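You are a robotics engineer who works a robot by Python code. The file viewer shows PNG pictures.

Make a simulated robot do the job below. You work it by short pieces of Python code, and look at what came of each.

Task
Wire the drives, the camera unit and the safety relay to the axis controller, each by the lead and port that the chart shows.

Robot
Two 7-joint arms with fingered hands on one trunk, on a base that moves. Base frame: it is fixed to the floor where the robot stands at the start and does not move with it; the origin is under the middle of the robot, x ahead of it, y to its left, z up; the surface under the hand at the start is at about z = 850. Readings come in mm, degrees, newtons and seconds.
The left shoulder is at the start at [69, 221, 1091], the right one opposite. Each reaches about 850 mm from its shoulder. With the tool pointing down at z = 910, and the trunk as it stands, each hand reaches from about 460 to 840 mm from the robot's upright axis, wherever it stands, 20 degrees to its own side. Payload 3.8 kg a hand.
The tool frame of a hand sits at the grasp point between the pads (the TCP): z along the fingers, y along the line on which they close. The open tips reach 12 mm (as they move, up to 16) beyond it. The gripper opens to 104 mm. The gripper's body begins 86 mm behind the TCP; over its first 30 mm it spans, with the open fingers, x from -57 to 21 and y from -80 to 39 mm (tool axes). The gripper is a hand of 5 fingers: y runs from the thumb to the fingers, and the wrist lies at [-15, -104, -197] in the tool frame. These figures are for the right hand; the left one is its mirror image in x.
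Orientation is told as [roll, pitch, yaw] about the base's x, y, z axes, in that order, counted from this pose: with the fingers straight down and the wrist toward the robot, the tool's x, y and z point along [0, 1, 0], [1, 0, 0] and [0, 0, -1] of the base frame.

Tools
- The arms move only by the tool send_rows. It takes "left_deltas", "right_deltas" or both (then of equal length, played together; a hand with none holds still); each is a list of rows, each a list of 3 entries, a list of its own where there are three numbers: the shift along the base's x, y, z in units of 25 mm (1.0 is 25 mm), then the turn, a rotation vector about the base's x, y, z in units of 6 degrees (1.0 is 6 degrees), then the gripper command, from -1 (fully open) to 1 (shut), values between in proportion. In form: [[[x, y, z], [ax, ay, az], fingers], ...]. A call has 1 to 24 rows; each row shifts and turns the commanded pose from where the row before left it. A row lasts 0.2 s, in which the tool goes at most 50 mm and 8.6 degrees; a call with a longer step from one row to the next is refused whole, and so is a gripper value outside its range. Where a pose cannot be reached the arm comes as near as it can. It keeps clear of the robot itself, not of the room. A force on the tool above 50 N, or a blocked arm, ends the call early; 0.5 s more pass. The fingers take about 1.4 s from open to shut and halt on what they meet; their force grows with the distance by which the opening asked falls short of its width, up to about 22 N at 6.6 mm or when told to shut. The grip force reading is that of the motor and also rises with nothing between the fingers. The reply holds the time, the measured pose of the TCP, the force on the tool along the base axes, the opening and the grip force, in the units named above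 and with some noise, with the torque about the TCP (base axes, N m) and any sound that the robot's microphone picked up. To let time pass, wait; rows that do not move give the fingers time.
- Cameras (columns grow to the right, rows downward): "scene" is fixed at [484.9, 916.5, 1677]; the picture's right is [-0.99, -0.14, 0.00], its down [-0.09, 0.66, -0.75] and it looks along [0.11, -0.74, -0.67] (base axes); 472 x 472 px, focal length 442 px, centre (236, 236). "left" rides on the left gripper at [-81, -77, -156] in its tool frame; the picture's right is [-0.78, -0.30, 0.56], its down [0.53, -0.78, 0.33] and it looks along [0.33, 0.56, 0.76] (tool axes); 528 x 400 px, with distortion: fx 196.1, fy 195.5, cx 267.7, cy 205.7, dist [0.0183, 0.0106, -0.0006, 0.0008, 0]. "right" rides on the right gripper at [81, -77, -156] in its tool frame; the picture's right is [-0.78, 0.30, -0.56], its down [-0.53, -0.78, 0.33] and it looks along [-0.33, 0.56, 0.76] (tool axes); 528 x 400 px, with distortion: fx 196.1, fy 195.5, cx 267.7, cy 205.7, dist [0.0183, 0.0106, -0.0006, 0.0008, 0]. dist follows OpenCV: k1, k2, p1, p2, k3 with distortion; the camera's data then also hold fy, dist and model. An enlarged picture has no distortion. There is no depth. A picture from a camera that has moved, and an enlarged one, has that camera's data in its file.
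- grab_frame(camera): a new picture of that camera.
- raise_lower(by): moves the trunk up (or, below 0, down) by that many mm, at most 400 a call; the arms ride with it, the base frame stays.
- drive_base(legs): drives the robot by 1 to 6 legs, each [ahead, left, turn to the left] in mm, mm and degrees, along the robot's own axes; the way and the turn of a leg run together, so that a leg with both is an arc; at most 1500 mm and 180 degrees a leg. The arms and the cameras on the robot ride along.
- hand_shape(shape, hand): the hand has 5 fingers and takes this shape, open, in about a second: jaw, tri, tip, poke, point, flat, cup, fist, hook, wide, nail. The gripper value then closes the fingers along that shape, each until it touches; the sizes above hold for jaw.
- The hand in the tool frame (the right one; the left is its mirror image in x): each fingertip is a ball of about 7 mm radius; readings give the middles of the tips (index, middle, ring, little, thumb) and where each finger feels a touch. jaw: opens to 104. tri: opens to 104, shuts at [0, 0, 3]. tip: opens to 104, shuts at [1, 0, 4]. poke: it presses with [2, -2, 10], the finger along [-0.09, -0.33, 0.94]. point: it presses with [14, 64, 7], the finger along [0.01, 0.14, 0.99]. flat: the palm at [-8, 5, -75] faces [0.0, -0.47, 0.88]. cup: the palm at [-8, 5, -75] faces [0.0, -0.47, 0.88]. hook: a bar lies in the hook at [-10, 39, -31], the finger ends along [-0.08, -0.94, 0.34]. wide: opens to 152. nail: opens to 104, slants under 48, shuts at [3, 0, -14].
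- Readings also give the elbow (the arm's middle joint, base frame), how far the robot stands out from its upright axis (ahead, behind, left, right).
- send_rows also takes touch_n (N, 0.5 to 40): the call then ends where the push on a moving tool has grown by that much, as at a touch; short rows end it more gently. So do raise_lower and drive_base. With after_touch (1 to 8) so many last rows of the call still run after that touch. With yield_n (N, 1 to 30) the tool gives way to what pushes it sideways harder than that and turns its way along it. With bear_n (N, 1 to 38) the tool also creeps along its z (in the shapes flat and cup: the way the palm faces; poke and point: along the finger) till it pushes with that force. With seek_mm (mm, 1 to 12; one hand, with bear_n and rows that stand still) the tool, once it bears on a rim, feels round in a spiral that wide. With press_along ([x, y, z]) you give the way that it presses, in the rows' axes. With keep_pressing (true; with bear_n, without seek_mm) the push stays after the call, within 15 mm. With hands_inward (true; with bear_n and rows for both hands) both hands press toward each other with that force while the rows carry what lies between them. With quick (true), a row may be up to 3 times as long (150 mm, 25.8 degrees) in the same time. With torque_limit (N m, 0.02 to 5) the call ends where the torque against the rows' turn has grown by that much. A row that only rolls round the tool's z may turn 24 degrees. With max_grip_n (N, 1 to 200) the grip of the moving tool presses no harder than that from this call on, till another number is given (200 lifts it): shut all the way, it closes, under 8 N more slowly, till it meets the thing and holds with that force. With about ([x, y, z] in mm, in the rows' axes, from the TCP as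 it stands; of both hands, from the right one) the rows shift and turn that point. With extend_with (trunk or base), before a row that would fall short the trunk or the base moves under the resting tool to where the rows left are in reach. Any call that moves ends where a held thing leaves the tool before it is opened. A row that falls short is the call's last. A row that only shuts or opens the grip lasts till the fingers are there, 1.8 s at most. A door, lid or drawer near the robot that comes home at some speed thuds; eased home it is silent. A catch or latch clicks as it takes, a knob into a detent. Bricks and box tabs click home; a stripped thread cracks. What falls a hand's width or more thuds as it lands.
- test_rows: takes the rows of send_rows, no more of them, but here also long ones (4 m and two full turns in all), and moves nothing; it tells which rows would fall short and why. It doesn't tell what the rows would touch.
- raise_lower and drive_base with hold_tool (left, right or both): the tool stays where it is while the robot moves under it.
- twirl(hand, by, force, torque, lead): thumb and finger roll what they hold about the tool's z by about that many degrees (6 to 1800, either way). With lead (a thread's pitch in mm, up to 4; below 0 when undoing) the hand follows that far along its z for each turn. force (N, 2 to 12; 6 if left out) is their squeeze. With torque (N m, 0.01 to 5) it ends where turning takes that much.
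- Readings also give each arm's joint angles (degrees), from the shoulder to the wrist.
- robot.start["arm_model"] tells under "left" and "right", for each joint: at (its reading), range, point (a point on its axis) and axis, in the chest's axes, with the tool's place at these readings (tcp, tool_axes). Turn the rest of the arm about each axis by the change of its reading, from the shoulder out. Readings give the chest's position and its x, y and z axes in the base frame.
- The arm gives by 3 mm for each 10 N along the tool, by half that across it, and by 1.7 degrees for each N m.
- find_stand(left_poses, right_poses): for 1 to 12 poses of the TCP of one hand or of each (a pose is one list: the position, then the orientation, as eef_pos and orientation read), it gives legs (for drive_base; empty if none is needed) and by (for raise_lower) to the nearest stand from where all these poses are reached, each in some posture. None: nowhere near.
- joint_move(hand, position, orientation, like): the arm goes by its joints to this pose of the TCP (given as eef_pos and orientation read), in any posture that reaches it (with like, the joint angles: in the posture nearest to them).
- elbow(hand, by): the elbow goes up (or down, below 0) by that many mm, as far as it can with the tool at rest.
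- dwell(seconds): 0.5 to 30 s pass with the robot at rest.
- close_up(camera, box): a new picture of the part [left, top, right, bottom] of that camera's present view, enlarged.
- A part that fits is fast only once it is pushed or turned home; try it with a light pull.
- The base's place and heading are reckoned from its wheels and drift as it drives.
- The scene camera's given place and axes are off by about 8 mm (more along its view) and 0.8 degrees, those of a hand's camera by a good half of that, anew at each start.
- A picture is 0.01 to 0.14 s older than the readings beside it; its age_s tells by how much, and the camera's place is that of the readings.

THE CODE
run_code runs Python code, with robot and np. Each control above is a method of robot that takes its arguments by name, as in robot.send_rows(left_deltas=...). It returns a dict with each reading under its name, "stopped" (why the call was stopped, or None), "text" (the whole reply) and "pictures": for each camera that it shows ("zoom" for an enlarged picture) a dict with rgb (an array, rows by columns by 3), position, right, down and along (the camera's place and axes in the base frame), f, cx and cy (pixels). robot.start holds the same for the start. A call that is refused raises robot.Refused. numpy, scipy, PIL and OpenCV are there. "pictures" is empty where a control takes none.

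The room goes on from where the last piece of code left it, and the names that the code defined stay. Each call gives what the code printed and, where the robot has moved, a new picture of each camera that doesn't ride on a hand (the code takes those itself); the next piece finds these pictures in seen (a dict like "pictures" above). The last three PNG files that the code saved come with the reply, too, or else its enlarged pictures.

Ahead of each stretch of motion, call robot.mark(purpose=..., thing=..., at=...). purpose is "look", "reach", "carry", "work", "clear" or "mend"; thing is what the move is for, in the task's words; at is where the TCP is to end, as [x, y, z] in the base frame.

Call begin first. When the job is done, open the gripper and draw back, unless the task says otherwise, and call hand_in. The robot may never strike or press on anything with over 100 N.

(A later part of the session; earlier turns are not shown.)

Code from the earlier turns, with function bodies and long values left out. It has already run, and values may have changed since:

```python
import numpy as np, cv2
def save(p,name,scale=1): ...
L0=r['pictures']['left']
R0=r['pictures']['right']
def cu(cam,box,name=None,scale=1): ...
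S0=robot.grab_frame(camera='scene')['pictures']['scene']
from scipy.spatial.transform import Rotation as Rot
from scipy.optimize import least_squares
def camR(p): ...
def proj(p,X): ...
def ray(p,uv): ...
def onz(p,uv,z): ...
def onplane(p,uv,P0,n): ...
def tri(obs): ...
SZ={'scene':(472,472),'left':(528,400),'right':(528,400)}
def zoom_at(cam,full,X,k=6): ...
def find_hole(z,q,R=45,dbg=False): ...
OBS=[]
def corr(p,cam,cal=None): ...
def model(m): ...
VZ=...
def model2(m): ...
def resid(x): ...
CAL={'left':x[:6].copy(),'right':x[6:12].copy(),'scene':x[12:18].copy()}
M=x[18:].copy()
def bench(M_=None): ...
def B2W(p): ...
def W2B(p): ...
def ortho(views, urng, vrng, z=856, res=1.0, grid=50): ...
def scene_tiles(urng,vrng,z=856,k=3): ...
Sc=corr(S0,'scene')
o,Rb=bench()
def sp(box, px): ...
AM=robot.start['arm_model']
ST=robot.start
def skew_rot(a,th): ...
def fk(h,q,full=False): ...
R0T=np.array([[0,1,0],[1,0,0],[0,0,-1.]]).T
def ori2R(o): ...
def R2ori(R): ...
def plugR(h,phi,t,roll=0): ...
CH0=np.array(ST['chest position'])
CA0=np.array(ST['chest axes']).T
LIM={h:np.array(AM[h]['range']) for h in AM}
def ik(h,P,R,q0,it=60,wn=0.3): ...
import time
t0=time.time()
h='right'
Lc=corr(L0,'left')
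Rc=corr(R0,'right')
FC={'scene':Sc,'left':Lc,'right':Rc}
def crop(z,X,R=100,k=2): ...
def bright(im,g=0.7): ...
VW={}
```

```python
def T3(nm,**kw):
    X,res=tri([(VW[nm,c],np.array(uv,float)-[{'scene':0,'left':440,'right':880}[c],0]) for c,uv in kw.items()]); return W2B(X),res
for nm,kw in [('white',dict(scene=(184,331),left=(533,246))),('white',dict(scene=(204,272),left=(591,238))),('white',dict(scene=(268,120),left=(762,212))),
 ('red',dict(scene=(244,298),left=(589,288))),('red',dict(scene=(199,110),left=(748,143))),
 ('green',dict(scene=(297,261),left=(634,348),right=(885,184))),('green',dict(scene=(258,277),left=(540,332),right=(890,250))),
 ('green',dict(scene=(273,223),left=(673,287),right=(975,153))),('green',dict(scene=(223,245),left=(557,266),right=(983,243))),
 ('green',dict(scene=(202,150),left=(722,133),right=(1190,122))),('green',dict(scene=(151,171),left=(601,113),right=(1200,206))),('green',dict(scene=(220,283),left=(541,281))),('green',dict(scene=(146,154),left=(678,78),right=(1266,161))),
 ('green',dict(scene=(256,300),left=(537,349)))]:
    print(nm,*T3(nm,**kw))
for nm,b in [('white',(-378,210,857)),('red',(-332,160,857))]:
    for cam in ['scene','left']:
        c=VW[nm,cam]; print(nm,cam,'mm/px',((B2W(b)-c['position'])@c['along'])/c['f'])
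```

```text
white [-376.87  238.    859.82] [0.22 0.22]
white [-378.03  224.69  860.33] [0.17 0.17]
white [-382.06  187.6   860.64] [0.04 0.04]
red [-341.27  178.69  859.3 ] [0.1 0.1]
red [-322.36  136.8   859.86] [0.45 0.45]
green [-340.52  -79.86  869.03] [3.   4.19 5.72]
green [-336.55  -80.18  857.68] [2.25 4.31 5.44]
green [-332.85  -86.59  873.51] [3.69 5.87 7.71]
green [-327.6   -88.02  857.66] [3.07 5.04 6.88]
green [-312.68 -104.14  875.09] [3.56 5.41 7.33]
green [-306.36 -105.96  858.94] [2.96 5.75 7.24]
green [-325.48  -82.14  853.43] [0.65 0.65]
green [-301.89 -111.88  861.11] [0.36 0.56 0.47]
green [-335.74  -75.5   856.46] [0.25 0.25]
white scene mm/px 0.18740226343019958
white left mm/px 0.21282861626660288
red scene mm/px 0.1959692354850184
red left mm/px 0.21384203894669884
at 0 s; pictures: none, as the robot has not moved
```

```python
def rotv(a,th):
    a=np.asarray(a,float); a=a/np.linalg.norm(a); K=np.array([[0,-a[2],a[1]],[a[2],0,-a[0]],[-a[1],a[0],0]]); th=np.asarray(th)[...,None,None]
    return np.eye(3)+np.sin(th)*K+(1-np.cos(th))*(K@K)
ZC={}
for h in AM:
    P,T,ax,pt=fk(h,np.zeros(7),True); ZC[h]=(P,T,ax,pt); print(h,'\n',ax,'\n',pt,P)
def ang(a,p,q):
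    p=p-(p@a)[...,None]*a; q=q-(q@a)[...,None]*a
    return np.arctan2(np.cross(p,q)@a,(p*q).sum(-1))
def dec3(R,a,b,c):
    # R = Ra Rb Rc ; returns two branches
    v=R@c; k=v@a; A=a@c; Bc=a@np.cross(b,c); rho=np.hypot(A,Bc); t0=np.arctan2(Bc,A); out=[]
    for s in (1,-1):
        t2=t0+s*np.arccos(np.clip(k/rho,-1,1)); R2=rotv(b,t2); t1=ang(a,R2@c,v)
        R3=np.swapaxes(rotv(a,t1)@R2,-1,-2)@R; t3=ang(c,np.broadcast_to(b,v.shape),R3@b)
        out.append((np.degrees(np.stack([t1,t2,t3],-1))+180)%360-180)
    return out
SW=np.radians(np.arange(0,360,5.))
def aik(h,P,R):
    P0,T0,ax,pt=ZC[h]; S=pt[1]; W0=pt[5]; E0=pt[3]
    W=P+R@(T0.T@(W0-P0)); D=np.linalg.norm(W-S)
    g=np.radians(np.linspace(2,144,72)); Wg=E0+rotv(ax[3],g)@(W0-E0); dg=np.linalg.norm(Wg-S,axis=1); i0=dg.argmax()
    if D>dg[i0] or D<dg[-1]: return None
    q4=np.interp(-D,-dg[i0:],g[i0:]); R4=rotv(ax[3],q4); w=E0+R4@(W0-E0)-S; w/=np.linalg.norm(w); d=(W-S)/D
    c=np.cross(w,d); Ra=rotv(c,np.arctan2(np.linalg.norm(c),w@d)); Rs=rotv(d,SW)@Ra
    Rw=np.swapaxes(Rs@R4,-1,-2)@(R@T0.T); E=S+Rs@(E0-S)
    Q=[np.c_[a,np.full(len(SW),np.degrees(q4)),b] for a in dec3(Rs,ax[0],ax[1],ax[2]) for b in dec3(Rw,ax[4],ax[5],ax[6])]
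    return np.vstack(Q),np.vstack([E]*4),dg[i0]-D
def margin(h,Pw,Rw,base=(0,0,0),ch=None,ca=None,ret=False):
    ch=CH0 if ch is None else ch; ca=CA0 if ca is None else ca
    Rz=skew_rot([0,0,1],np.radians(base[2])); C=np.array([base[0],base[1],0])+Rz@ch; A=Rz@ca
    r=aik(h,A.T@(Pw-C),A.T@Rw)
    if r is None: return (-99,None) if ret else -99
    Q,E,sl=r; m=np.minimum(Q-LIM[h][:,0],LIM[h][:,1]-Q).min(1); Ew=C+E@A.T
    m=np.minimum(m,sl*0.7); m=np.minimum(m,(Ew[:,2]-950)/3); m=np.minimum(m,(np.abs(E[:,1])-150)/3); m[Q[:,5]>20]=-99; m[Q[:,1]>130]=-99
    i=m.argmax(); return (m[i],Q[i]) if ret else m[i]
print(margin('right',np.array([720,-400,915.]),plugR('right',-10,30),ret=True))
for lift in (0,100,200):
  for z,roll in ((905,0),(985,0)):
    print('insert, right hand; lift',lift,'z',z,' rows: distance ahead; cols: y of TCP',list(range(200,-701,-100)))
    for xx in (600,650,700,740,780):
        print(xx,[int(margin('right',np.array([xx,y,z]),plugR('right',0,33,roll),ch=CH0+[0,0,lift])) for y in range(200,-701,-100)])
```

```text
left 
 [[ 0. -1.  0.]
 [ 1.  0.  0.]
 [-0.  0.  1.]
 [-0. -1. -0.]
 [-0. -0.  1.]
 [ 0. -1. -0.]
 [-0. -0.  1.]] 
 [[  39.7   152.      0.2 ]
 [  39.7   221.1     0.2 ]
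 [  39.81  221.08  -87.36]
 [  69.45  221.08 -291.78]
 [  39.95  221.02 -396.69]
 [  40.08  220.99 -619.72]
 [  40.18  221.06 -674.73]] [   4.88  206.06 -840.1 ]
right 
 [[ 0. -1.  0.]
 [-1.  0. -0.]
 [ 0. -0. -1.]
 [-0. -1.  0.]
 [ 0. -0. -1.]
 [-0. -1.  0.]
 [ 0. -0. -1.]] 
 [[  39.7  -152.1     0.2 ]
 [  39.7  -221.1     0.2 ]
 [  39.75 -221.23  -87.41]
 [  69.4  -221.2  -291.8 ]
 [  39.8  -221.2  -396.85]
 [  39.88 -221.25 -619.82]
 [  39.87 -221.2  -674.82]] [   4.64 -206.2  -840.19]
(np.float64(31.71817252104563), array([ 113.26,   36.54, -113.59,   62.07,   59.3 ,  -81.97,  140.28]))
insert, right hand; lift 0 z 905  rows: distance ahead; cols: y of TCP [200, 100, 0, -100, -200, -300, -400, -500, -600, -700]
600 [-99, -20, 2, 3, 8, 16, 26, 38, 46, 46]
650 [-99, -99, 8, 9, 14, 20, 29, 40, 46, 20]
700 [-99, -99, -7, 16, 19, 26, 33, 44, 29, -99]
740 [-99, -99, -99, 16, 25, 31, 38, 31, 4, -99]
780 [-99, -99, -99, -99, 12, 21, 18, 4, -99, -99]
insert, right hand; lift 0 z 985  rows: distance ahead; cols: y of TCP [200, 100, 0, -100, -200, -300, -400, -500, -600, -700]
600 [-99, -21, 3, 5, 9, 17, 27, 36, 41, 45]
650 [-99, -99, 7, 12, 15, 22, 29, 36, 44, 18]
700 [-99, -99, -8, 18, 22, 27, 34, 40, 28, -99]
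740 [-99, -99, -99, 15, 27, 31, 36, 29, 3, -99]
780 [-99, -99, -99, -99, 11, 20, 17, 3, -99, -99]
insert, right hand; lift 100 z 905  rows: distance ahead; cols: y of TCP [200, 100, 0, -100, -200, -300, -400, -500, -600, -700]
600 [-99, -25, 3, 5, 9, 17, 27, 39, 52, 36]
650 [-99, -99, 4, 11, 14, 22, 31, 42, 50, 10]
700 [-99, -99, -18, 19, 21, 27, 36, 47, 20, -99]
740 [-99, -99, -99, 8, 27, 32, 36, 21, -99, -99]
780 [-99, -99, -99, -99, 3, 12, 9, -99, -99, -99]
insert, right hand; lift 100 z 985  rows: distance ahead; cols: y of TCP [200, 100, 0, -100, -200, -300, -400, -500, -600, -700]
600 [-99, -21, 1, 3, 7, 16, 26, 37, 49, 45]
650 [-99, -99, 7, 9, 13, 20, 29, 40, 52, 19]
700 [-99, -99, -8, 16, 20, 25, 34, 44, 28, -99]
740 [-99, -99, -99, 15, 25, 30, 38, 30, 3, -99]
780 [-99, -99, -99, -99, 11, 20, 17, 3, -99, -99]
insert, right hand; lift 200 z 905  rows: distance ahead; cols: y of TCP [200, 100, 0, -100, -200, -300, -400, -500, -600, -700]
600 [-99, -99, 6, 16, 23, 26, 35, 46, 55, 15]
650 [-99, -99, -9, 19, 26, 31, 39, 49, 28, -99]
700 [-99, -99, -99, 11, 30, 36, 40, 25, -99, -99]
740 [-99, -99, -99, -99, 9, 18, 15, 1, -99, -99]
780 [-99, -99, -99, -99, -99, -99, -99, -99, -99, -99]
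insert, right hand; lift 200 z 985  rows: distance ahead; cols: y of TCP [200, 100, 0, -100, -200, -300, -400, -500, -600, -700]
600 [-99, -28, 5, 9, 17, 23, 29, 40, 53, 33]
650 [-99, -99, 2, 12, 19, 27, 32, 43, 46, 7]
700 [-99, -99, -99, 20, 23, 29, 37, 44, 17, -99]
740 [-99, -99, -99, 4, 26, 34, 33, 18, -99, -99]
780 [-99, -99, -99, -99, 0, 9, 6, -99, -99, -99]
at 0 s; pictures: none, as the robot has not moved
```

```python
PL={'purpleA':(-367,393,180),'purpleB':(-365,348,180),'blackA':(-120,455,107),'blackB':(-160,465,103),'orangeA':(-145,135,42),'orangeB':(-175,170,40),
'redA':(-292,168,116),'redB':(-332,155,113),'whiteA':(-379,208,86),'whiteB':(-423,212,89),'pinkA':(-47,18,54),'pinkB':(-78,48,42),'greenA':(-283,-75,133),'greenB':(-320,-103,140),
'blueA':(-236,-272,-113),'blueB':(-280,-255,-110),'yellowA':(-367,-263,-136),'yellowB':(-393,-232,-142),'brownA':(-133,-347,6),'brownB':(-120,-391,5)}
vs=list(range(-700,801,100))
def table(ur,hd=0,t=33):
    print('%-14s'%('u=%d hd=%d'%(ur,hd)),' '.join('%4d'%v for v in vs))
    for k,(u,v,phi) in PL.items():
        for h in ('right','left'):
            m=[int(margin(h,np.array([u,v,860.]),plugR(h,phi,t),base=(ur,vr,hd))) for vr in vs]
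            if max(m)>5: print('%-8s %-5s'%(k,h),' '.join('%4d'%a if a>0 else '   .' for a in m))
    for k in ['cP','cV','fP','fB','fH',6,1,8,3,10,5,'sP','sB','sH','rG','rS']:
        for h in ('right','left'):
            m=[int(margin(h,np.array([-15,VZ[k][0],VZ[k][1]-2.]),plugR(h,0,t),base=(ur,vr,hd))) for vr in vs]
            print('%-8s %-5s'%(k,h),' '.join('%4d'%a if a>0 else '   .' for a in m))
table(-750)
```

```text
u=-750 hd=0    -700 -600 -500 -400 -300 -200 -100    0  100  200  300  400  500  600  700  800
purpleA  right    .    .    .    .    .    .    .    .    .   18   34   32   33   29   23   15
purpleA  left     .    .    .    .    .    .    8   15   24   29   34   32   34   14    .    .
purpleB  right    .    .    .    .    .    .    .    .    .   32   34   32   32   26   19   12
purpleB  left     .    .    .    .    .    .   12   19   26   32   32   33   31    .    .    .
blackA   right    .    .    .    .    .    .    .    .    .    .   31   43   43   42   37   32
blackB   right    .    .    .    .    .    .    .    .    .    3   36   42   44   42   42   35
orangeA  right    .    .    .    .    .    .    .   10   28   32   29   29   35   41   42   24
orangeA  left     .    .   26   14    3    .    3    4    .    .    .    .    .    .    .    .
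orangeB  right    .    .    .    .    .    .    .    .   22   25   24   22   25   35   50   43
orangeB  left     .    .   28   15    5    .    6   10    2    .    .    .    .    .    .    .
redA     right    .    .    .    .    .    .   19   39   28   22   23   30   35   32   26    .
redA     left     .    .    .    3    5    4    7    8    7    .    .    .    .    .    .    .
redB     right    .    .    .    .    .    .   24   28   17   12   14   22   32   30   30    .
redB     left     .    .    4   15    3    6   10   13   11    .    .    .    .    .    .    .
whiteA   right    .    .    .    .    .    .    .   22    9    .    .    .    4   20   29   32
whiteA   left     .    6   27   11   17    9    9   13   16    6    .    .    .    .    .    .
whiteB   right    .    .    .    .    .    .    .   18    4    .    .    .    .   16   28   30
whiteB   left     .   18   27   12   19   15    9   14   19   11    .    .    .    .    .    .
pinkA    right    .    .    .    .    .    .   11   40   44   42   42   44   38    .    .    .
pinkB    right    .    .    .    .    .    .    .   30   38   42   44   41   42   42    .    .
pinkB    left     .    .    7   13    6    3    .    .    .    .    .    .    .    .    .    .
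greenA   right    .    .    .    .   30   44   37   35   37   34   31   24    .    .    .    .
greenA   left     .    .    5    6    8   10    7    .    .    .    .    .    .    .    .    .
greenB   right    .    .    .    7   37   38   32   31   35   32   29   17    .    .    .    .
greenB   left     .    4   10   10   15   16   16    .    .    .    .    .    .    .    .    .
blueA    left    32   34   40   34   33   39   40   13    .    .    .    .    .    .    .    .
blueB    right    .    .    .    .    .    2    7    6    4    6    8    .    .    .    .    .
blueB    left    31   36   30   23   21   26   37   22    .    .    .    .    .    .    .    .
yellowA  right    .    .    .    .   20   21   20   14   10    7    2    .    .    .    .    .
yellowA  left    28   30   27   19   18   23   33   24    .    .    .    .    .    .    .    .
yellowB  right    .    .    .    .   25   25   23   18   16   13    9    .    .    .    .    .
yellowB  left    23   30   29   19   16   19   28   33    .    .    .    .    .    .    .    .
brownA   right    .    .    .    1    7   10   18   26   36   43   41   11    .    .    .    .
brownA   left    19    9    4    1    .    .    .    .    .    .    .    .    .    .    .    .
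brownB   right    .    .    .    8    9   15   21   32   39   41   31    .    .    .    .    .
brownB   left    16    9    4    4    .    .    .    .    .    .    .    .    .    .    .    .
cP       right    .    .    .    .    .    .    .    .    .    .    .    .    8   24   28   35
cP       left     .    .    .    .    .    .   28   40   31   25   23    .    .    .    .    .
cV       right    .    .    .    .    .    .    .    .    .    .    .    .    8   25   30   34
cV       left     .    .    .    .    .    .   27   38   32   27   23    .    .    .    .    .
fP       right    .    .    .    .    .    .    .    .    .    .    .   19   24   30   38   33
fP       left     .    .    .    .    8   34   37   30   24   16    .    .    .    .    .    .
fB       right    .    .    .    .    .    .    .    .    .    .    .   25   27   33   38   24
fB       left     .    .    .    .   18   41   34   29   25    2    .    .    .    .    .    .
fH       right    .    .    .    .    .    .    .    .    .    .    8   24   28   35   39   15
fH       left     .    .    .    .   28   40   31   25   23    .    .    .    .    .    .    .
6        right    .    .    .    .    .    .    .    .    .   14   24   29   37   36   11    .
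6        left     .    .    4   32   38   31   25   21    .    .    .    .    .    .    .    .
1        right    .    .    .    .    .    .    .    .    .   13   26   31   35   35    9    .
1        left     .    .    2   30   36   31   27   20    .    .    .    .    .    .    .    .
8        right    .    .    .    .    .    .    .    .   18   25   30   38   34    8    .    .
8        left     .    7   34   38   30   25   18    .    .    .    .    .    .    .    .    .
3        right    .    .    .    .    .    .    .    .   17   27   30   36   33    6    .    .
3        left     .    6   32   36   30   27   17    .    .    .    .    .    .    .    .    .
10       right    .    .    .    .    .    .    .   21   25   31   38   32    5    .    .    .
10       left    10   36   37   29   24   15    .    .    .    .    .    .    .    .    .    .
5        right    .    .    .    .    .    .    .   19   27   31   36   30    3    .    .    .
5        left     9   34   36   31   26   14    .    .    .    .    .    .    .    .    .    .
sP       right    .    .    .    .    .    .   22   25   31   40   28    .    .    .    .    .
sP       left    38   35   28   24    9    .    .    .    .    .    .    .    .    .    .    .
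sB       right    .    .    .    .    .    1   25   29   34   41   19    .    .    .    .    .
sB       left    38   33   27   25    .    .    .    .    .    .    .    .    .    .    .    .
sH       right    .    .    .    .    .   16   24   30   37   35    9    .    .    .    .    .
sH       left    38   30   24   20    .    .    .    .    .    .    .    .    .    .    .    .
rG       right    .    .    .    .   22   25   31   40   28    .    .    .    .    .    .    .
rG       left    28   24    9    .    .    .    .    .    .    .    .    .    .    .    .    .
rS       right    .    .    .    .   23   27   32   38   28    .    .    .    .    .    .    .
rS       left    30   25    8    .    .    .    .    .    .    .    .    .    .    .    .    .
at 0 s; pictures: none, as the robot has not moved
```

```python
T=scene_tiles((-330,-20),(-310,90),k=6); print(len(T))
save(ortho(T,(-330,-20),(-310,90),res=0.3,z=857),'heap.png')
zs=[corr(zoom_at('left',Lc,B2W([u,v,857]),k=4),'left') for u,v in [(-160,-60),(-230,-130),(-200,-170),(-260,-200)]]
save(ortho(zs,(-310,-90),(-260,20),res=0.25,z=857),'heapL.png')
```

```text
4
at 0 s; pictures: heap.png, heapL.png
```

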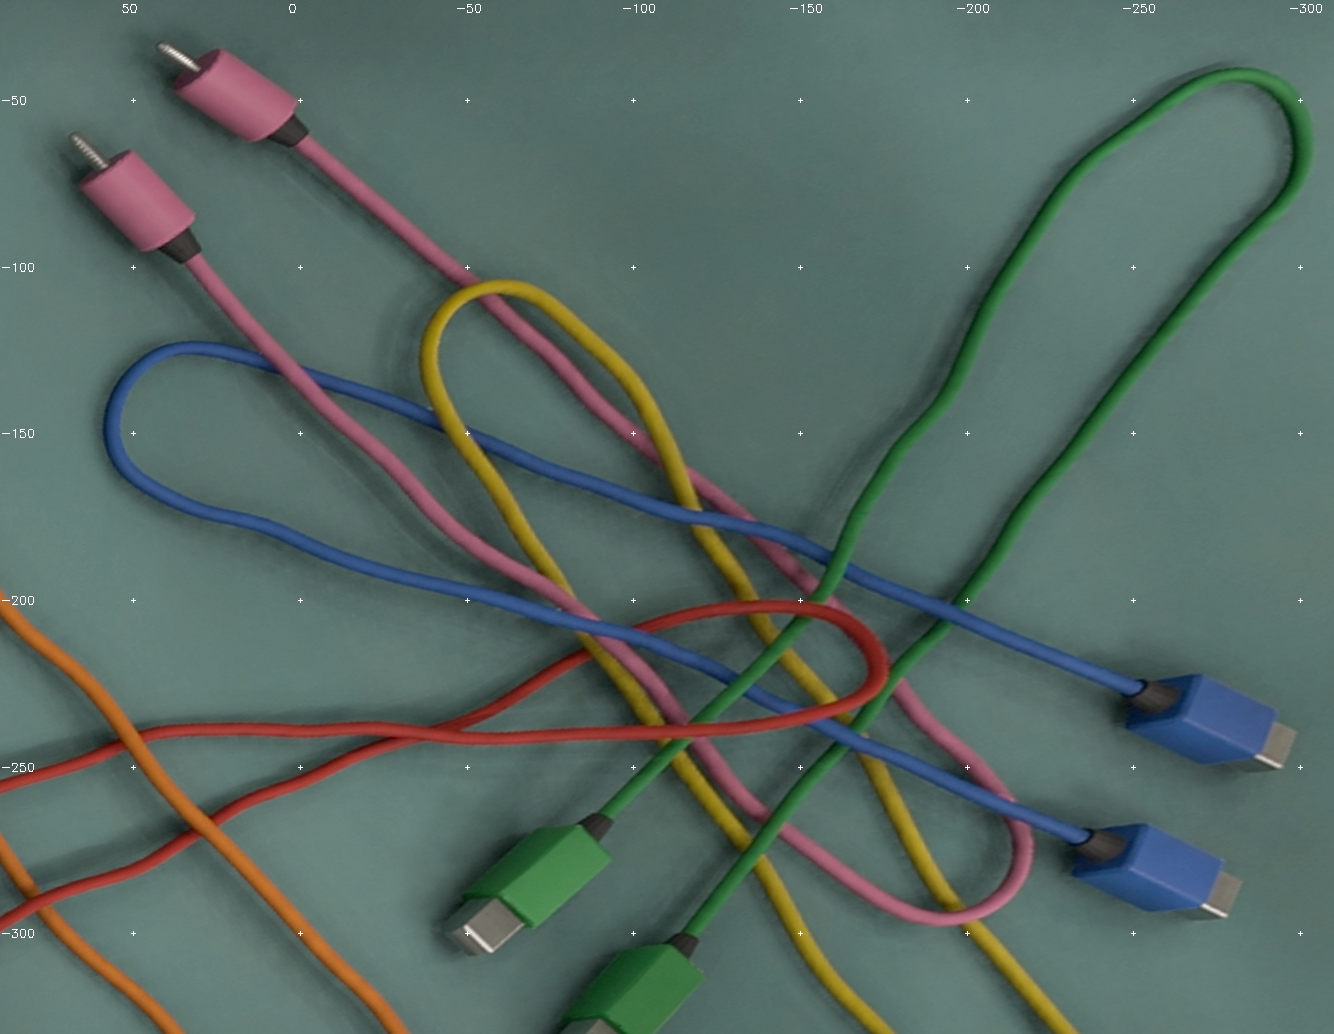

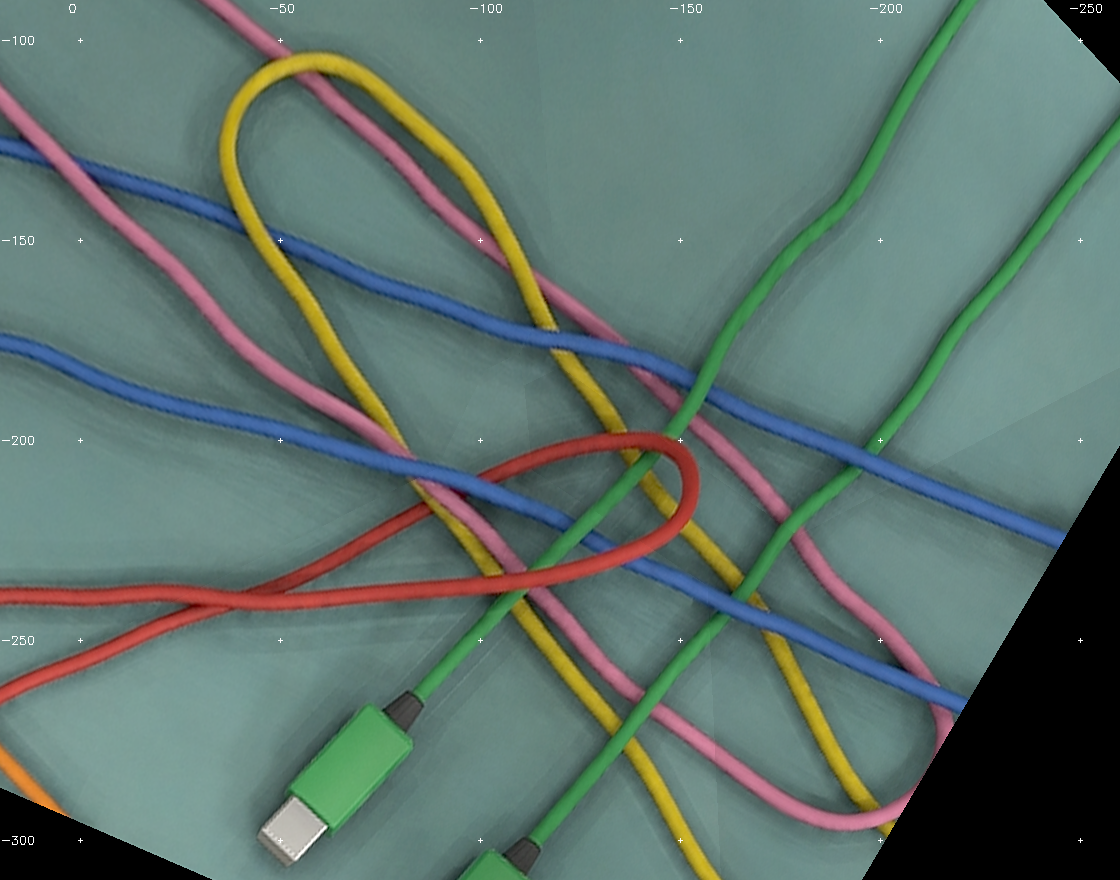

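```python
robot.mark(purpose='reach',thing='brown lead plug',at=[float(a) for a in B2W([-120,-391,860]).round()])
r=robot.hand_shape(shape='tip',hand='right'); print(r['text'])
LAST=r
X=np.array(r['right_eef_pos'])+[0,0,40]
z=zoom_at('scene',Sc,X,k=6); save(bright(z['rgb']),'a.png',2)
save(robot.grab_frame(camera='right')['pictures']['right'],'b.png',2)
```

```text
time: 0.9
left_eef_pos: [420.3, 254.5, 1228.9]
left_orientation: [-0.1, 0.0, 0.0]
left_force: [-0.3, -0.1, 0.5]
left_moment: [0.0, -0.01, 0.03]
left_gripper_width: 103.6
left_grip_force: 0.1
left_shape: jaw
left_fingertips: [[-5.8, 57.8, 3.0], [10.6, 59.0, 3.8], [28.1, 60.3, -0.2], [42.7, 57.3, -19.0], [0.0, -58.8, 2.3]]
left_joint angles: [126.4, 59.3, -54.8, 106.5, 90.7, -115.2, 45.5]
left_elbow: [214.3, 460.4, 1177.5]
right_eef_pos: [458.0, -142.1, 1190.6]
right_orientation: [-0.1, 0.0, -0.1]
right_force: [0.4, 0.6, -0.1]
right_moment: [-0.01, -0.02, -0.02]
right_gripper_width: 103.1
right_grip_force: 0.0
right_shape: tip
right_fingertips: [[0.7, 58.2, 2.2], [-9.0, -4.2, -43.5], [-25.0, -8.0, -50.5], [-35.5, -9.6, -54.9], [0.7, -59.1, 2.4]]
right_joint angles: [117.6, 41.5, -53.5, 107.4, 80.3, -115.2, 58.7]
right_elbow: [291.2, -400.1, 1170.6]
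trunk travel left (down, up): [-175.0, 281.0]
robot x, y, heading: [0.9, 1.4, -0.1]
stands out: [525.0, 316.0, 537.0, 474.0]
chest position: [30.1, -0.7, 1098.4]
chest axes: [[0.9785, 0.0, -0.2061], [0.0, 1.0, 0.0], [0.2061, 0.0, 0.9785]]
at 1 s; pictures: scene, a.png, b.png
```

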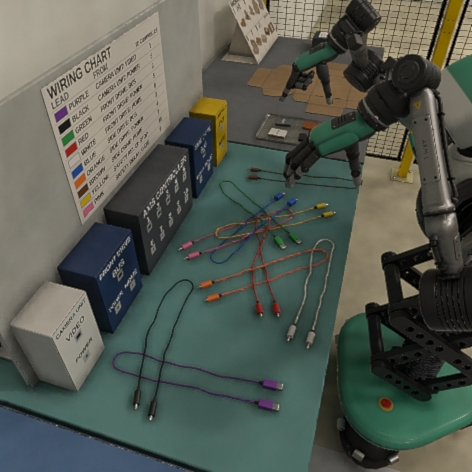

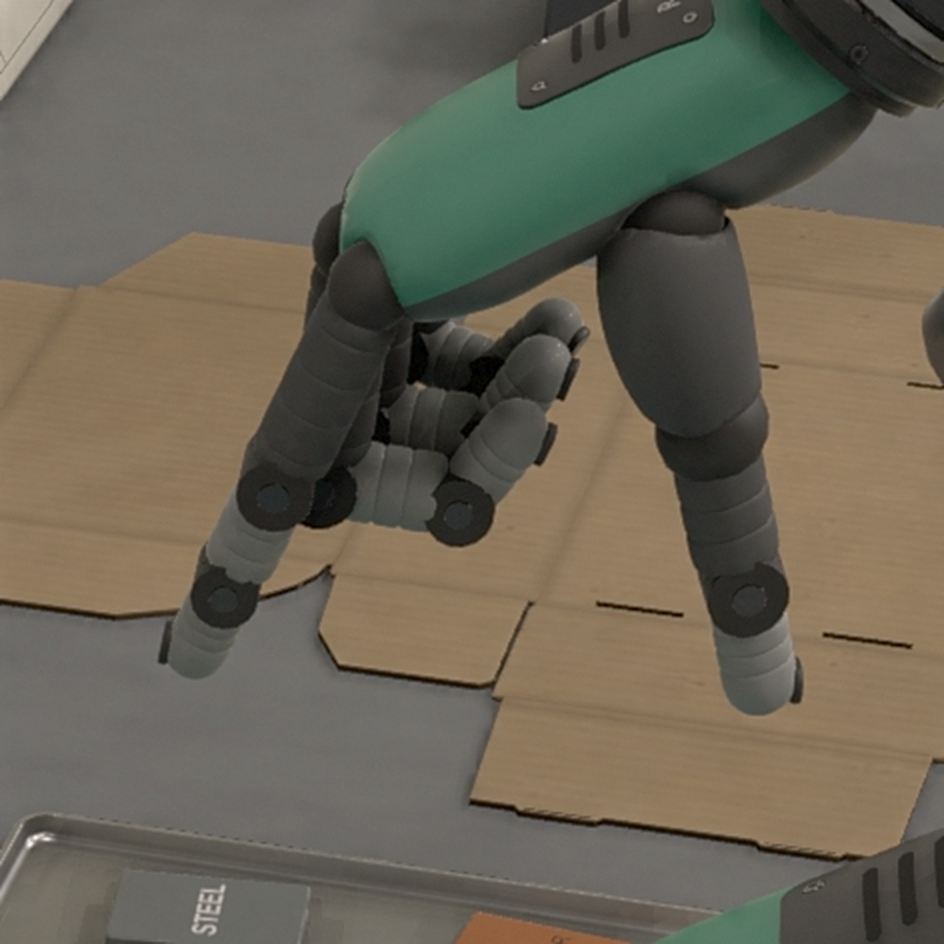

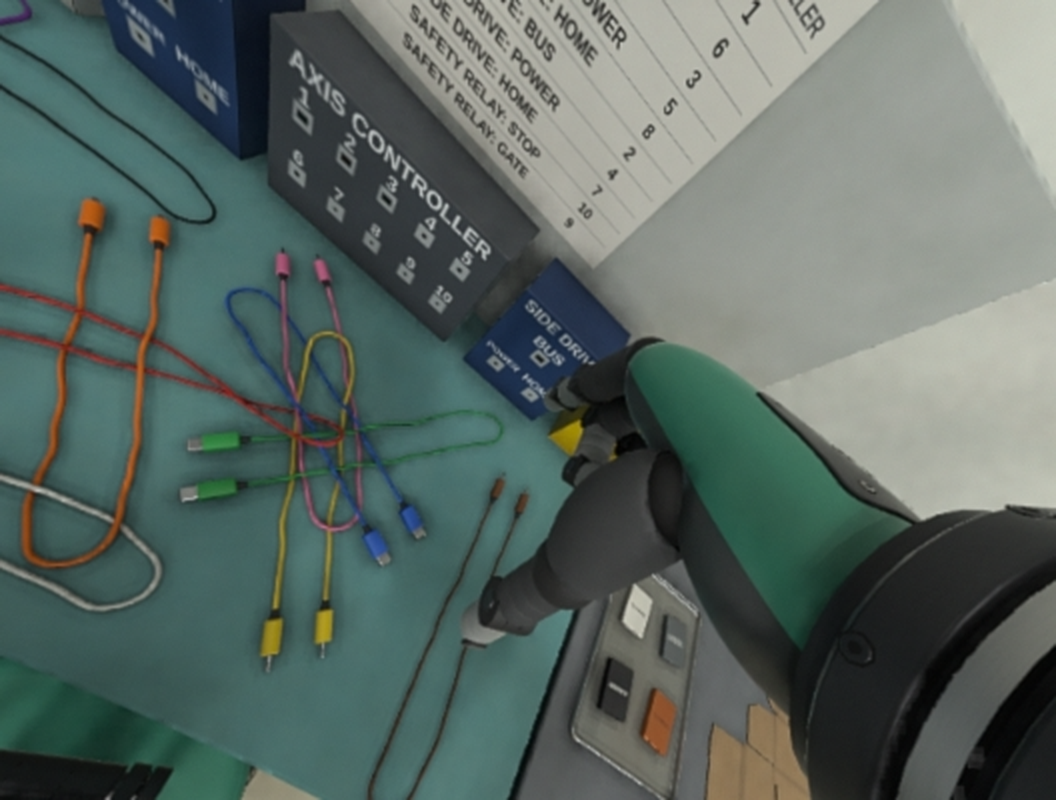

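```python
from scipy.interpolate import BSpline
def gval(w): return float(np.clip(1-w/52.,-1,1))
def R2ptr(h,R,near=0):
    # inverse of plugR for a known tilt-free reading: returns (phi,tilt,roll) with roll=0 assumed small
    f=lambda p: Rot.from_matrix(plugR(h,*p)@R.T).as_rotvec()
    y=R[:,1]*(1 if h=='right' else -1); ph=np.degrees(np.arctan2(y[1],y[0]))+90
    ph=near+(ph-near+180)%360-180
    return least_squares(f,[ph,30,0]).x
def pose(h,r=None):
    r=LAST if r is None else r
    return np.array(r[h+'_eef_pos'],float),ori2R(r[h+'_orientation'])
def mkpath(h,ctrl,v=30,w=7.5,ease=True,Rf=None):
    # ctrl: rows of [x,y,z,phi,tilt,roll,opening]; a clamped B-spline through the first and last
    C=np.array(ctrl,float); k=min(2,len(C)-1); n=len(C)
    kn=np.r_[np.zeros(k),np.linspace(0,1,n-k+1),np.ones(k)]; sp_=BSpline(kn,C,k)
    s=np.linspace(0,1,400); Q=sp_(s); d=np.diff(Q,axis=0)
    cost=np.maximum(np.linalg.norm(d[:,:3],axis=1)/v,np.linalg.norm(d[:,3:6],axis=1)/w); cost=np.maximum(cost,np.abs(d[:,6])/20)+1e-9
    c=np.r_[0,np.cumsum(cost)]; tot=c[-1]
    if ease and tot>1.2:
        N=int(np.ceil(tot+1.3)); N=max(N,3); st=np.ones(N); st[0]=0.45; st[-1]=0.3
        if N>5: st[-2]=0.7
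        while st.sum()<tot: st=np.insert(st,1,1.0)
    else: st=np.ones(max(1,int(np.ceil(tot))))
    cs=np.r_[0,np.cumsum(st)]/st.sum()*tot
    Q=sp_(np.interp(cs,c,s)); rows=[]
    Rf=(lambda p: plugR(h,*p)) if Rf is None else Rf
    for a,b in zip(Q[:-1],Q[1:]):
        rv=Rot.from_matrix(Rf(b[3:6])@Rf(a[3:6]).T).as_rotvec(degrees=True)
        rows.append([((b[:3]-a[:3])/25).tolist(),(rv/6).tolist(),gval(b[6])])
    return rows,Q
def longrows(h,pts,P=None,R=None):
    if P is None: P,R=pose(h)
    rows=[]
    for p in pts:
        R2=plugR(h,*p[3:6]); rows.append([((np.array(p[:3])-P)/25).tolist(),(Rot.from_matrix(R2@R.T).as_rotvec(degrees=True)/6).tolist(),0]); P,R=np.array(p[:3],float),R2
    return rows
def emul(pts,base):
    # bench poses seen from a stand (u,v,heading) -> poses for the robot as it stands now
    bx=LAST['robot x, y, heading']; a=bx[2]-base[2]; Rz=skew_rot([0,0,1],np.radians(a)); out=[]
    for p in pts:
        q=Rz@(np.array(p[:3],float)-[base[0],base[1],0])+[bx[0],bx[1],0]; out.append([*q,p[3]+a,*p[4:]])
    return out
def test(h,pts):
    r=robot.test_rows(**{h+'_deltas':longrows(h,pts)}); return r['text']
seq=[(-150,-391,930,5,35,0),(-120,-391,862,5,35,0),(-100,-340,920,0,35,0),(-18,-295,903,0,35,0),(-100,-250,970,10,35,0),(-70,0,930,54,35,0),(-47,18,862,54,35,0),(-100,-100,980,30,35,0),(-100,-400,950,0,35,0),(-18,-425,903,0,35,0),
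(-100,-350,980,10,35,0),(-90,30,930,42,35,0),(-78,48,862,42,35,0),(-80,0,920,20,35,0),(-18,-55,913,0,35,0)]
for vr in (60,100):
    print(test('right',emul(seq,(-750,vr,0))))
```

```text
every row is in reach
right fingertips at the last pose, as now bent (base frame): [[735.0, -172.0, 911.0], [700.0, -110.0, 943.0], [683.0, -106.0, 940.0], [671.0, -105.0, 937.0], [733.0, -55.0, 912.0]]
every row is in reach
right fingertips at the last pose, as now bent (base frame): [[734.0, -212.0, 911.0], [700.0, -150.0, 943.0], [683.0, -146.0, 940.0], [671.0, -145.0, 937.0], [733.0, -95.0, 912.0]]
at 1 s; pictures: scene
```

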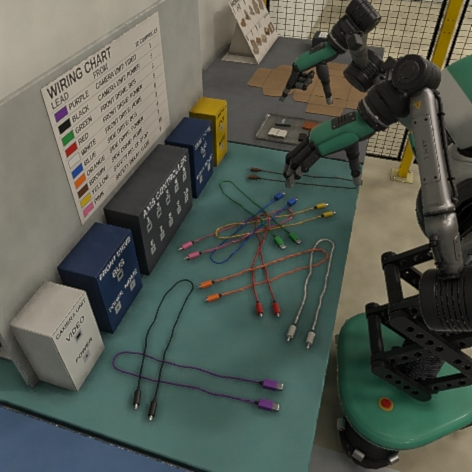

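```python
def job(pl,port,t=35,phi=None,roll=0):
    u,v,ph=PL[pl]; ph=ph if phi is None else phi; pv,pz=VZ[port]
    return [(u,v,940,ph,t,0),(u,v,862,ph,t,0),(u,v,940,ph,t,0),((u-100)/2,(v+pv)/2,1000,ph/2,t,roll/2),(-70,pv,pz,0,t,roll),(-18,pv,pz-2,0,t,roll)]
def short(t): return t.split('right fingertips')[0].split('left fingertips')[0].strip()[:260]
for vr in (40,100,160,220):
    for pl,port,ph in [('brownA',7,None),('orangeA','sP',None),('orangeB',4,None),('yellowA','rS',224),('yellowB',10,218),('pinkA','rG',None)]:
        pre=[(-200,vr-300,1000,90,35,0)]
        print(vr,pl,port,short(test('right',emul(pre+job(pl,port,phi=ph),(-750,vr,0)))))
```

```text
40 brownA 7 right hand would fall short: row 7 (row 7: joint 2 at its end (1 is at the shoulder); short by 18.0 mm and 0.0 degrees; the last pose is in reach with the trunk moved by -50.0 mm; with extend_with the robot looks for a place from which the rows are in reach)
40 orangeA sP every row is in reach
40 orangeB 4 every row is in reach
40 yellowA rS every row is in reach
40 yellowB 10 every row is in reach
40 pinkA rG every row is in reach
100 brownA 7 every row is in reach
100 orangeA sP every row is in reach
100 orangeB 4 every row is in reach
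100 yellowA rS every row is in reach
100 yellowB 10 every row is in reach
100 pinkA rG every row is in reach
160 brownA 7 every row is in reach
160 orangeA sP every row is in reach
160 orangeB 4 every row is in reach
160 yellowA rS right hand would fall short: row 2, 4, 5 (row 2: joint 3, 6 at its end (1 is at the shoulder); short by 31.0 mm and 20.0 degrees; another posture of the arm reaches the last pose; with extend_with the robot looks for a place from which the rows are in reach)
160 yellowB 10 every row is in reach
160 pinkA rG every row is in reach
220 brownA 7 every row is in reach
220 orangeA sP every row is in reach
220 orangeB 4 every row is in reach
220 yellowA rS right hand would fall short: row 2, 3, 4, 5, 6, 7 (row 2: joint 3, 6 at its end (1 is at the shoulder); short by 77.0 mm and 42.0 degrees; the last pose is in reach with the trunk moved by -50.0 mm; with extend_with the robot looks for a place from which the r
220 yellowB 10 right hand would fall short: row 2, 4, 5 (row 2: joint 3, 6 at its end (1 is at the shoulder); short by 44.0 mm and 22.0 degrees; another posture of the arm reaches the last pose; with extend_with the robot looks for a place from which the rows are in reach)
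220 pinkA rG right hand would fall short: row 7 (row 7: the arm is stretched; short by 4.0 mm and 0.0 degrees; the last pose is in reach with the trunk moved by -50.0 mm; with extend_with the robot looks for a place from which the rows are in reach)
at 1 s; pictures: scene
```

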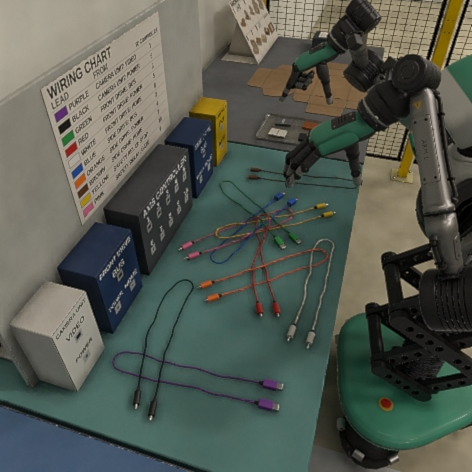

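```python
def rd(r,h='right'):
    ks=['eef_pos','orientation','force','moment','gripper_width','grip_force','joint angles','elbow']
    print('t',r['time'],'stopped:',r['stopped']); print('  ',' | '.join('%s %s'%(k,r.get(h+'_'+k)) for k in ks))
    known=set(ST.keys())
    for line in r['text'].split('\n'):
        k=line.split(':')[0]
        if k not in known and not k.startswith('right' if h=='left' else 'left'): print('   >',line)
def drive_to(u,v,hd=0,**kw):
    global LAST
    T=B2W([u,v,0])[:2]; bx=np.array(LAST['robot x, y, heading'],float); th=M[2]+hd-bx[2]
    d=skew_rot([0,0,1],-np.radians(bx[2]+th/2))[:2,:2]@(T-bx[:2]); d=d/np.sinc(np.radians(th/2)/np.pi)
    print('leg',d,th); LAST=robot.drive_base(legs=[[float(d[0]),float(d[1]),float(th)]],**kw); 
    print(LAST['stopped'],LAST['robot x, y, heading'],W2B([*LAST['robot x, y, heading'][:2],0]))
    return LAST
r=drive_to(-750,110); print(r['text'])
```

```text
leg [ 30.48 285.65] -9.282202827047119
None [53.4, 278.7, -10.2] [-750.67  105.28    0.  ]
time: 3.4
left_eef_pos: [512.4, 456.5, 1229.6]
left_orientation: [0.0, 0.1, -10.0]
left_force: [0.0, 0.2, -0.1]
left_moment: [-0.02, 0.04, -0.01]
left_gripper_width: 103.6
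left_grip_force: 0.0
left_shape: jaw
left_fingertips: [[-5.8, 57.8, 3.0], [10.6, 59.0, 3.8], [28.1, 60.3, -0.2], [42.7, 57.3, -19.0], [0.0, -58.8, 2.3]]
left_joint angles: [126.4, 59.3, -54.9, 106.5, 90.7, -115.2, 45.5]
left_elbow: [347.8, 697.7, 1177.8]
right_eef_pos: [481.3, 61.3, 1189.9]
right_orientation: [0.0, 0.1, -10.0]
right_force: [0.0, 0.2, -0.1]
right_moment: [-0.01, 0.01, -0.01]
right_gripper_width: 103.8
right_grip_force: 0.1
right_shape: tip
right_fingertips: [[0.7, 57.5, 1.5], [-9.1, -3.9, -46.9], [-25.4, -7.3, -55.7], [-36.3, -8.1, -60.4], [0.4, -59.9, 1.6]]
right_joint angles: [117.5, 41.5, -53.6, 107.4, 80.3, -115.1, 58.6]
right_elbow: [267.8, -160.9, 1171.0]
trunk travel left (down, up): [-175.0, 281.0]
robot x, y, heading: [53.4, 278.7, -10.2]
stands out: [526.0, 344.0, 538.0, 473.0]
chest position: [84.3, 276.4, 1100.2]
chest axes: [[0.9633, -0.1717, -0.2064], [0.1753, 0.9845, -0.0011], [0.2034, -0.0351, 0.9785]]
at 3 s; pictures: scene
```

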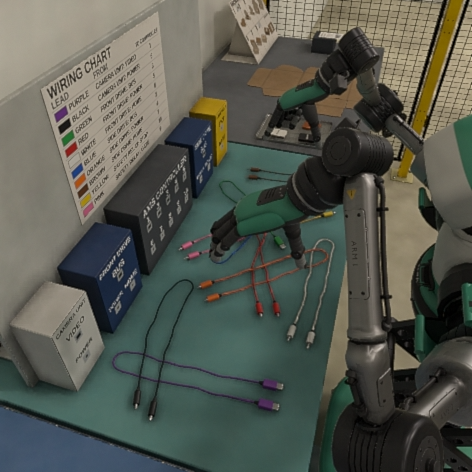

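```python
M0=M.copy(); EP=0; EPM={0:M[:3].copy()}; ZOFF=M[3]
GOBS=[dict(cam=c,k=k,z={a:b for a,b in z.items() if a!='rgb'},uv=uv+0.5,ep=0) for c,k,z,uv in OBS]
def PB(k): return np.array([0,VZ[k][0],VZ[k][1]+ZOFF])
def toB(p,cam,m=None,cal=None):
    q=corr(p,cam,cal); m=(EPM[0] if cam=='scene' else EPM[EP]) if m is None else m
    o,R=bench(m); q['position']=(q['position']-o)@R
    for a in ('right','down','along'): q[a]=q[a]@R
    return q
def full(cam):
    p=robot.grab_frame(camera=cam)['pictures'][cam]; q=toB(p,cam); q['raw']=p; q['cam']=cam; return q
def zoomB(F,X,k=6):
    z=zoom_at(F['cam'],F,X,k); q=toB(z,F['cam']); q['raw']=z; q['cam']=F['cam']; return q
def observe_ports(F,keys=None,tol=25,add=True,verbose=True):
    out=[]
    for k in (VZ if keys is None else keys):
        X=PB(k); uv=proj(F,X)[0]; W,H=SZ[F['cam']]
        if (X-F['position'])@F['along']<50 or not(8<uv[0]<W-8 and 8<uv[1]<H-8): continue
        d=X-F['position']
        if d[0]/np.linalg.norm(d)<0.15: continue
        z=zoomB(F,X); q=proj(z,X)[0]; sc=z['f']/(d@F['along']); b=find_hole(z,q,R=int(max(40,18*sc+tol/2)))
        if b is None or b[0]>tol: continue
        out.append(dict(cam=F['cam'],k=k,z={a:v for a,v in z['raw'].items() if a!='rgb'},uv=b[1]+0.5,ep=EP,res=b[1]+0.5-q,area=b[2]))
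    if verbose: print(F['cam'],[(o['k'],o['res'].round(1).tolist()) for o in out])
    if add: GOBS.extend(out)
    return out
ZPRI=[0,3.]
def solve_all(verbose=True):
    global CAL,ZOFF,M
    eps=sorted(EPM); x0=np.r_[CAL['left'],CAL['right'],CAL['scene'],ZOFF,np.concatenate([EPM[e] for e in eps])]
    pre=[(o['cam'],camR(o['z']),o['z']['position'],o['z']['f'],np.array([o['z']['cx'],o['z']['cy']]),eps.index(0 if o['cam']=='scene' else o['ep']),VZ[o['k']],o['uv']) for o in GOBS]
    ci=np.array([['left','right','scene'].index(p[0]) for p in pre]); Rs=np.array([p[1] for p in pre]); Ps=np.array([p[2] for p in pre]); fs=np.array([p[3] for p in pre]); cs=np.array([p[4] for p in pre]); ei=np.array([p[5] for p in pre]); vz=np.array([p[6] for p in pre],float); uv=np.array([p[7] for p in pre])
    sg=np.where(ci==2,0.5,1.5)[:,None]
    def f(x):
        cal=x[:18].reshape(3,6); m=x[19:].reshape(-1,3)[ei]; a=np.radians(m[:,2])
        X=np.c_[m[:,0]-np.sin(a)*vz[:,0],m[:,1]+np.cos(a)*vz[:,0],vz[:,1]+x[18]]
        c=np.einsum('nij,nj->ni',Rs,X-Ps)-cal[ci,3:]; c=np.einsum('nij,nj->ni',Rot.from_rotvec(np.radians(cal[:,:3])).as_matrix()[ci],c)
        r=(c[:,:2]/c[:,2:]*fs[:,None]+cs-uv)/sg
        r=np.sign(r)*np.sqrt(2*4*np.log1p(r*r/8))
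        return np.r_[r.ravel(),x[:3]/.3,x[3:6]/3,x[6:9]/.3,x[9:12]/3,x[12:15]/.6,x[15:18]/6,(x[18]-ZPRI[0])/ZPRI[1],(x[19:]-x0[19:])/np.tile([30,30,3],len(eps))]
    s=least_squares(f,x0); x=s.x
    CAL={'left':x[:6].copy(),'right':x[6:12].copy(),'scene':x[12:18].copy()}; ZOFF=x[18]
    for i,e in enumerate(eps): EPM[e]=x[19+3*i:22+3*i].copy()
    M=np.r_[EPM[EP],ZOFF]
    r=s.fun[:2*len(GOBS)].reshape(-1,2)*sg
    if verbose: print('rms',np.sqrt((r**2).mean()).round(2),'n',len(GOBS),'L',x[:6],'R',x[6:12],'S',x[12:18],'M',M, 'bad',[(o['cam'],o['k'],o['ep'],a.round(1).tolist()) for o,a in zip(GOBS,r) if np.abs(a).max()>3.5])
def new_epoch():
    global EP
    EPM[EP+1]=EPM[EP].copy(); EP+=1
new_epoch()
FR=full('right'); FL=full('left')
for i in range(3): z=zoomB(FR,PB(3)); print(z['raw']['position'],np.round(z['raw']['along']*1000,1))
a=observe_ports(FR,tol=40); b=observe_ports(FL,tol=40); solve_all()
save(FR['rgb'],'a.png',2); save(FL['rgb'],'b.png',2)
```

```text
[ 417.8  157.  1345.5] [ 488.2 -427.5 -760.9]
[ 417.8  157.  1345.5] [ 488.2 -427.5 -760.9]
[ 417.8  157.  1345.5] [ 488.2 -427.5 -760.9]
right [(1, [6.9, 4.8]), (2, [6.6, 5.3]), (3, [5.8, 5.1]), (4, [5.9, 5.2]), (5, [5.7, 5.5]), (6, [6.8, 4.7]), (7, [6.1, 4.7]), (8, [5.7, 4.7]), (9, [5.4, 5.1]), (10, [5.1, 5.2]), ('fB', [9.8, 5.7]), ('fP', [10.0, 5.0]), ('fH', [8.6, 4.6]), ('sP', [4.9, 5.7]), ('cP', [14.5, 6.2])]
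left [(1, [6.4, -13.4]), (2, [8.0, -14.0]), (3, [10.1, -15.3]), (4, [12.2, -16.5]), (6, [5.4, -11.5]), (7, [6.7, -11.8]), (8, [8.2, -12.3]), (9, [10.3, -13.4]), (10, [12.3, -14.0]), ('fB', [3.2, -11.7]), ('fP', [2.7, -10.4]), ('fH', [3.8, -10.7]), ('cV', [1.6, -11.3]), ('cP', [1.5, -10.4])]
rms 1.14 n 80 L [-0.06 -0.07 -0.14  0.6   0.95  4.92] R [-0.47 -0.02 -0.23  4.    1.06 -2.53] S [ 0.68 -0.22  0.07  2.97 -2.75 -9.46] M [776.79  48.7   -9.72  -1.87] bad []
at 3 s; pictures: a.png, b.png
```

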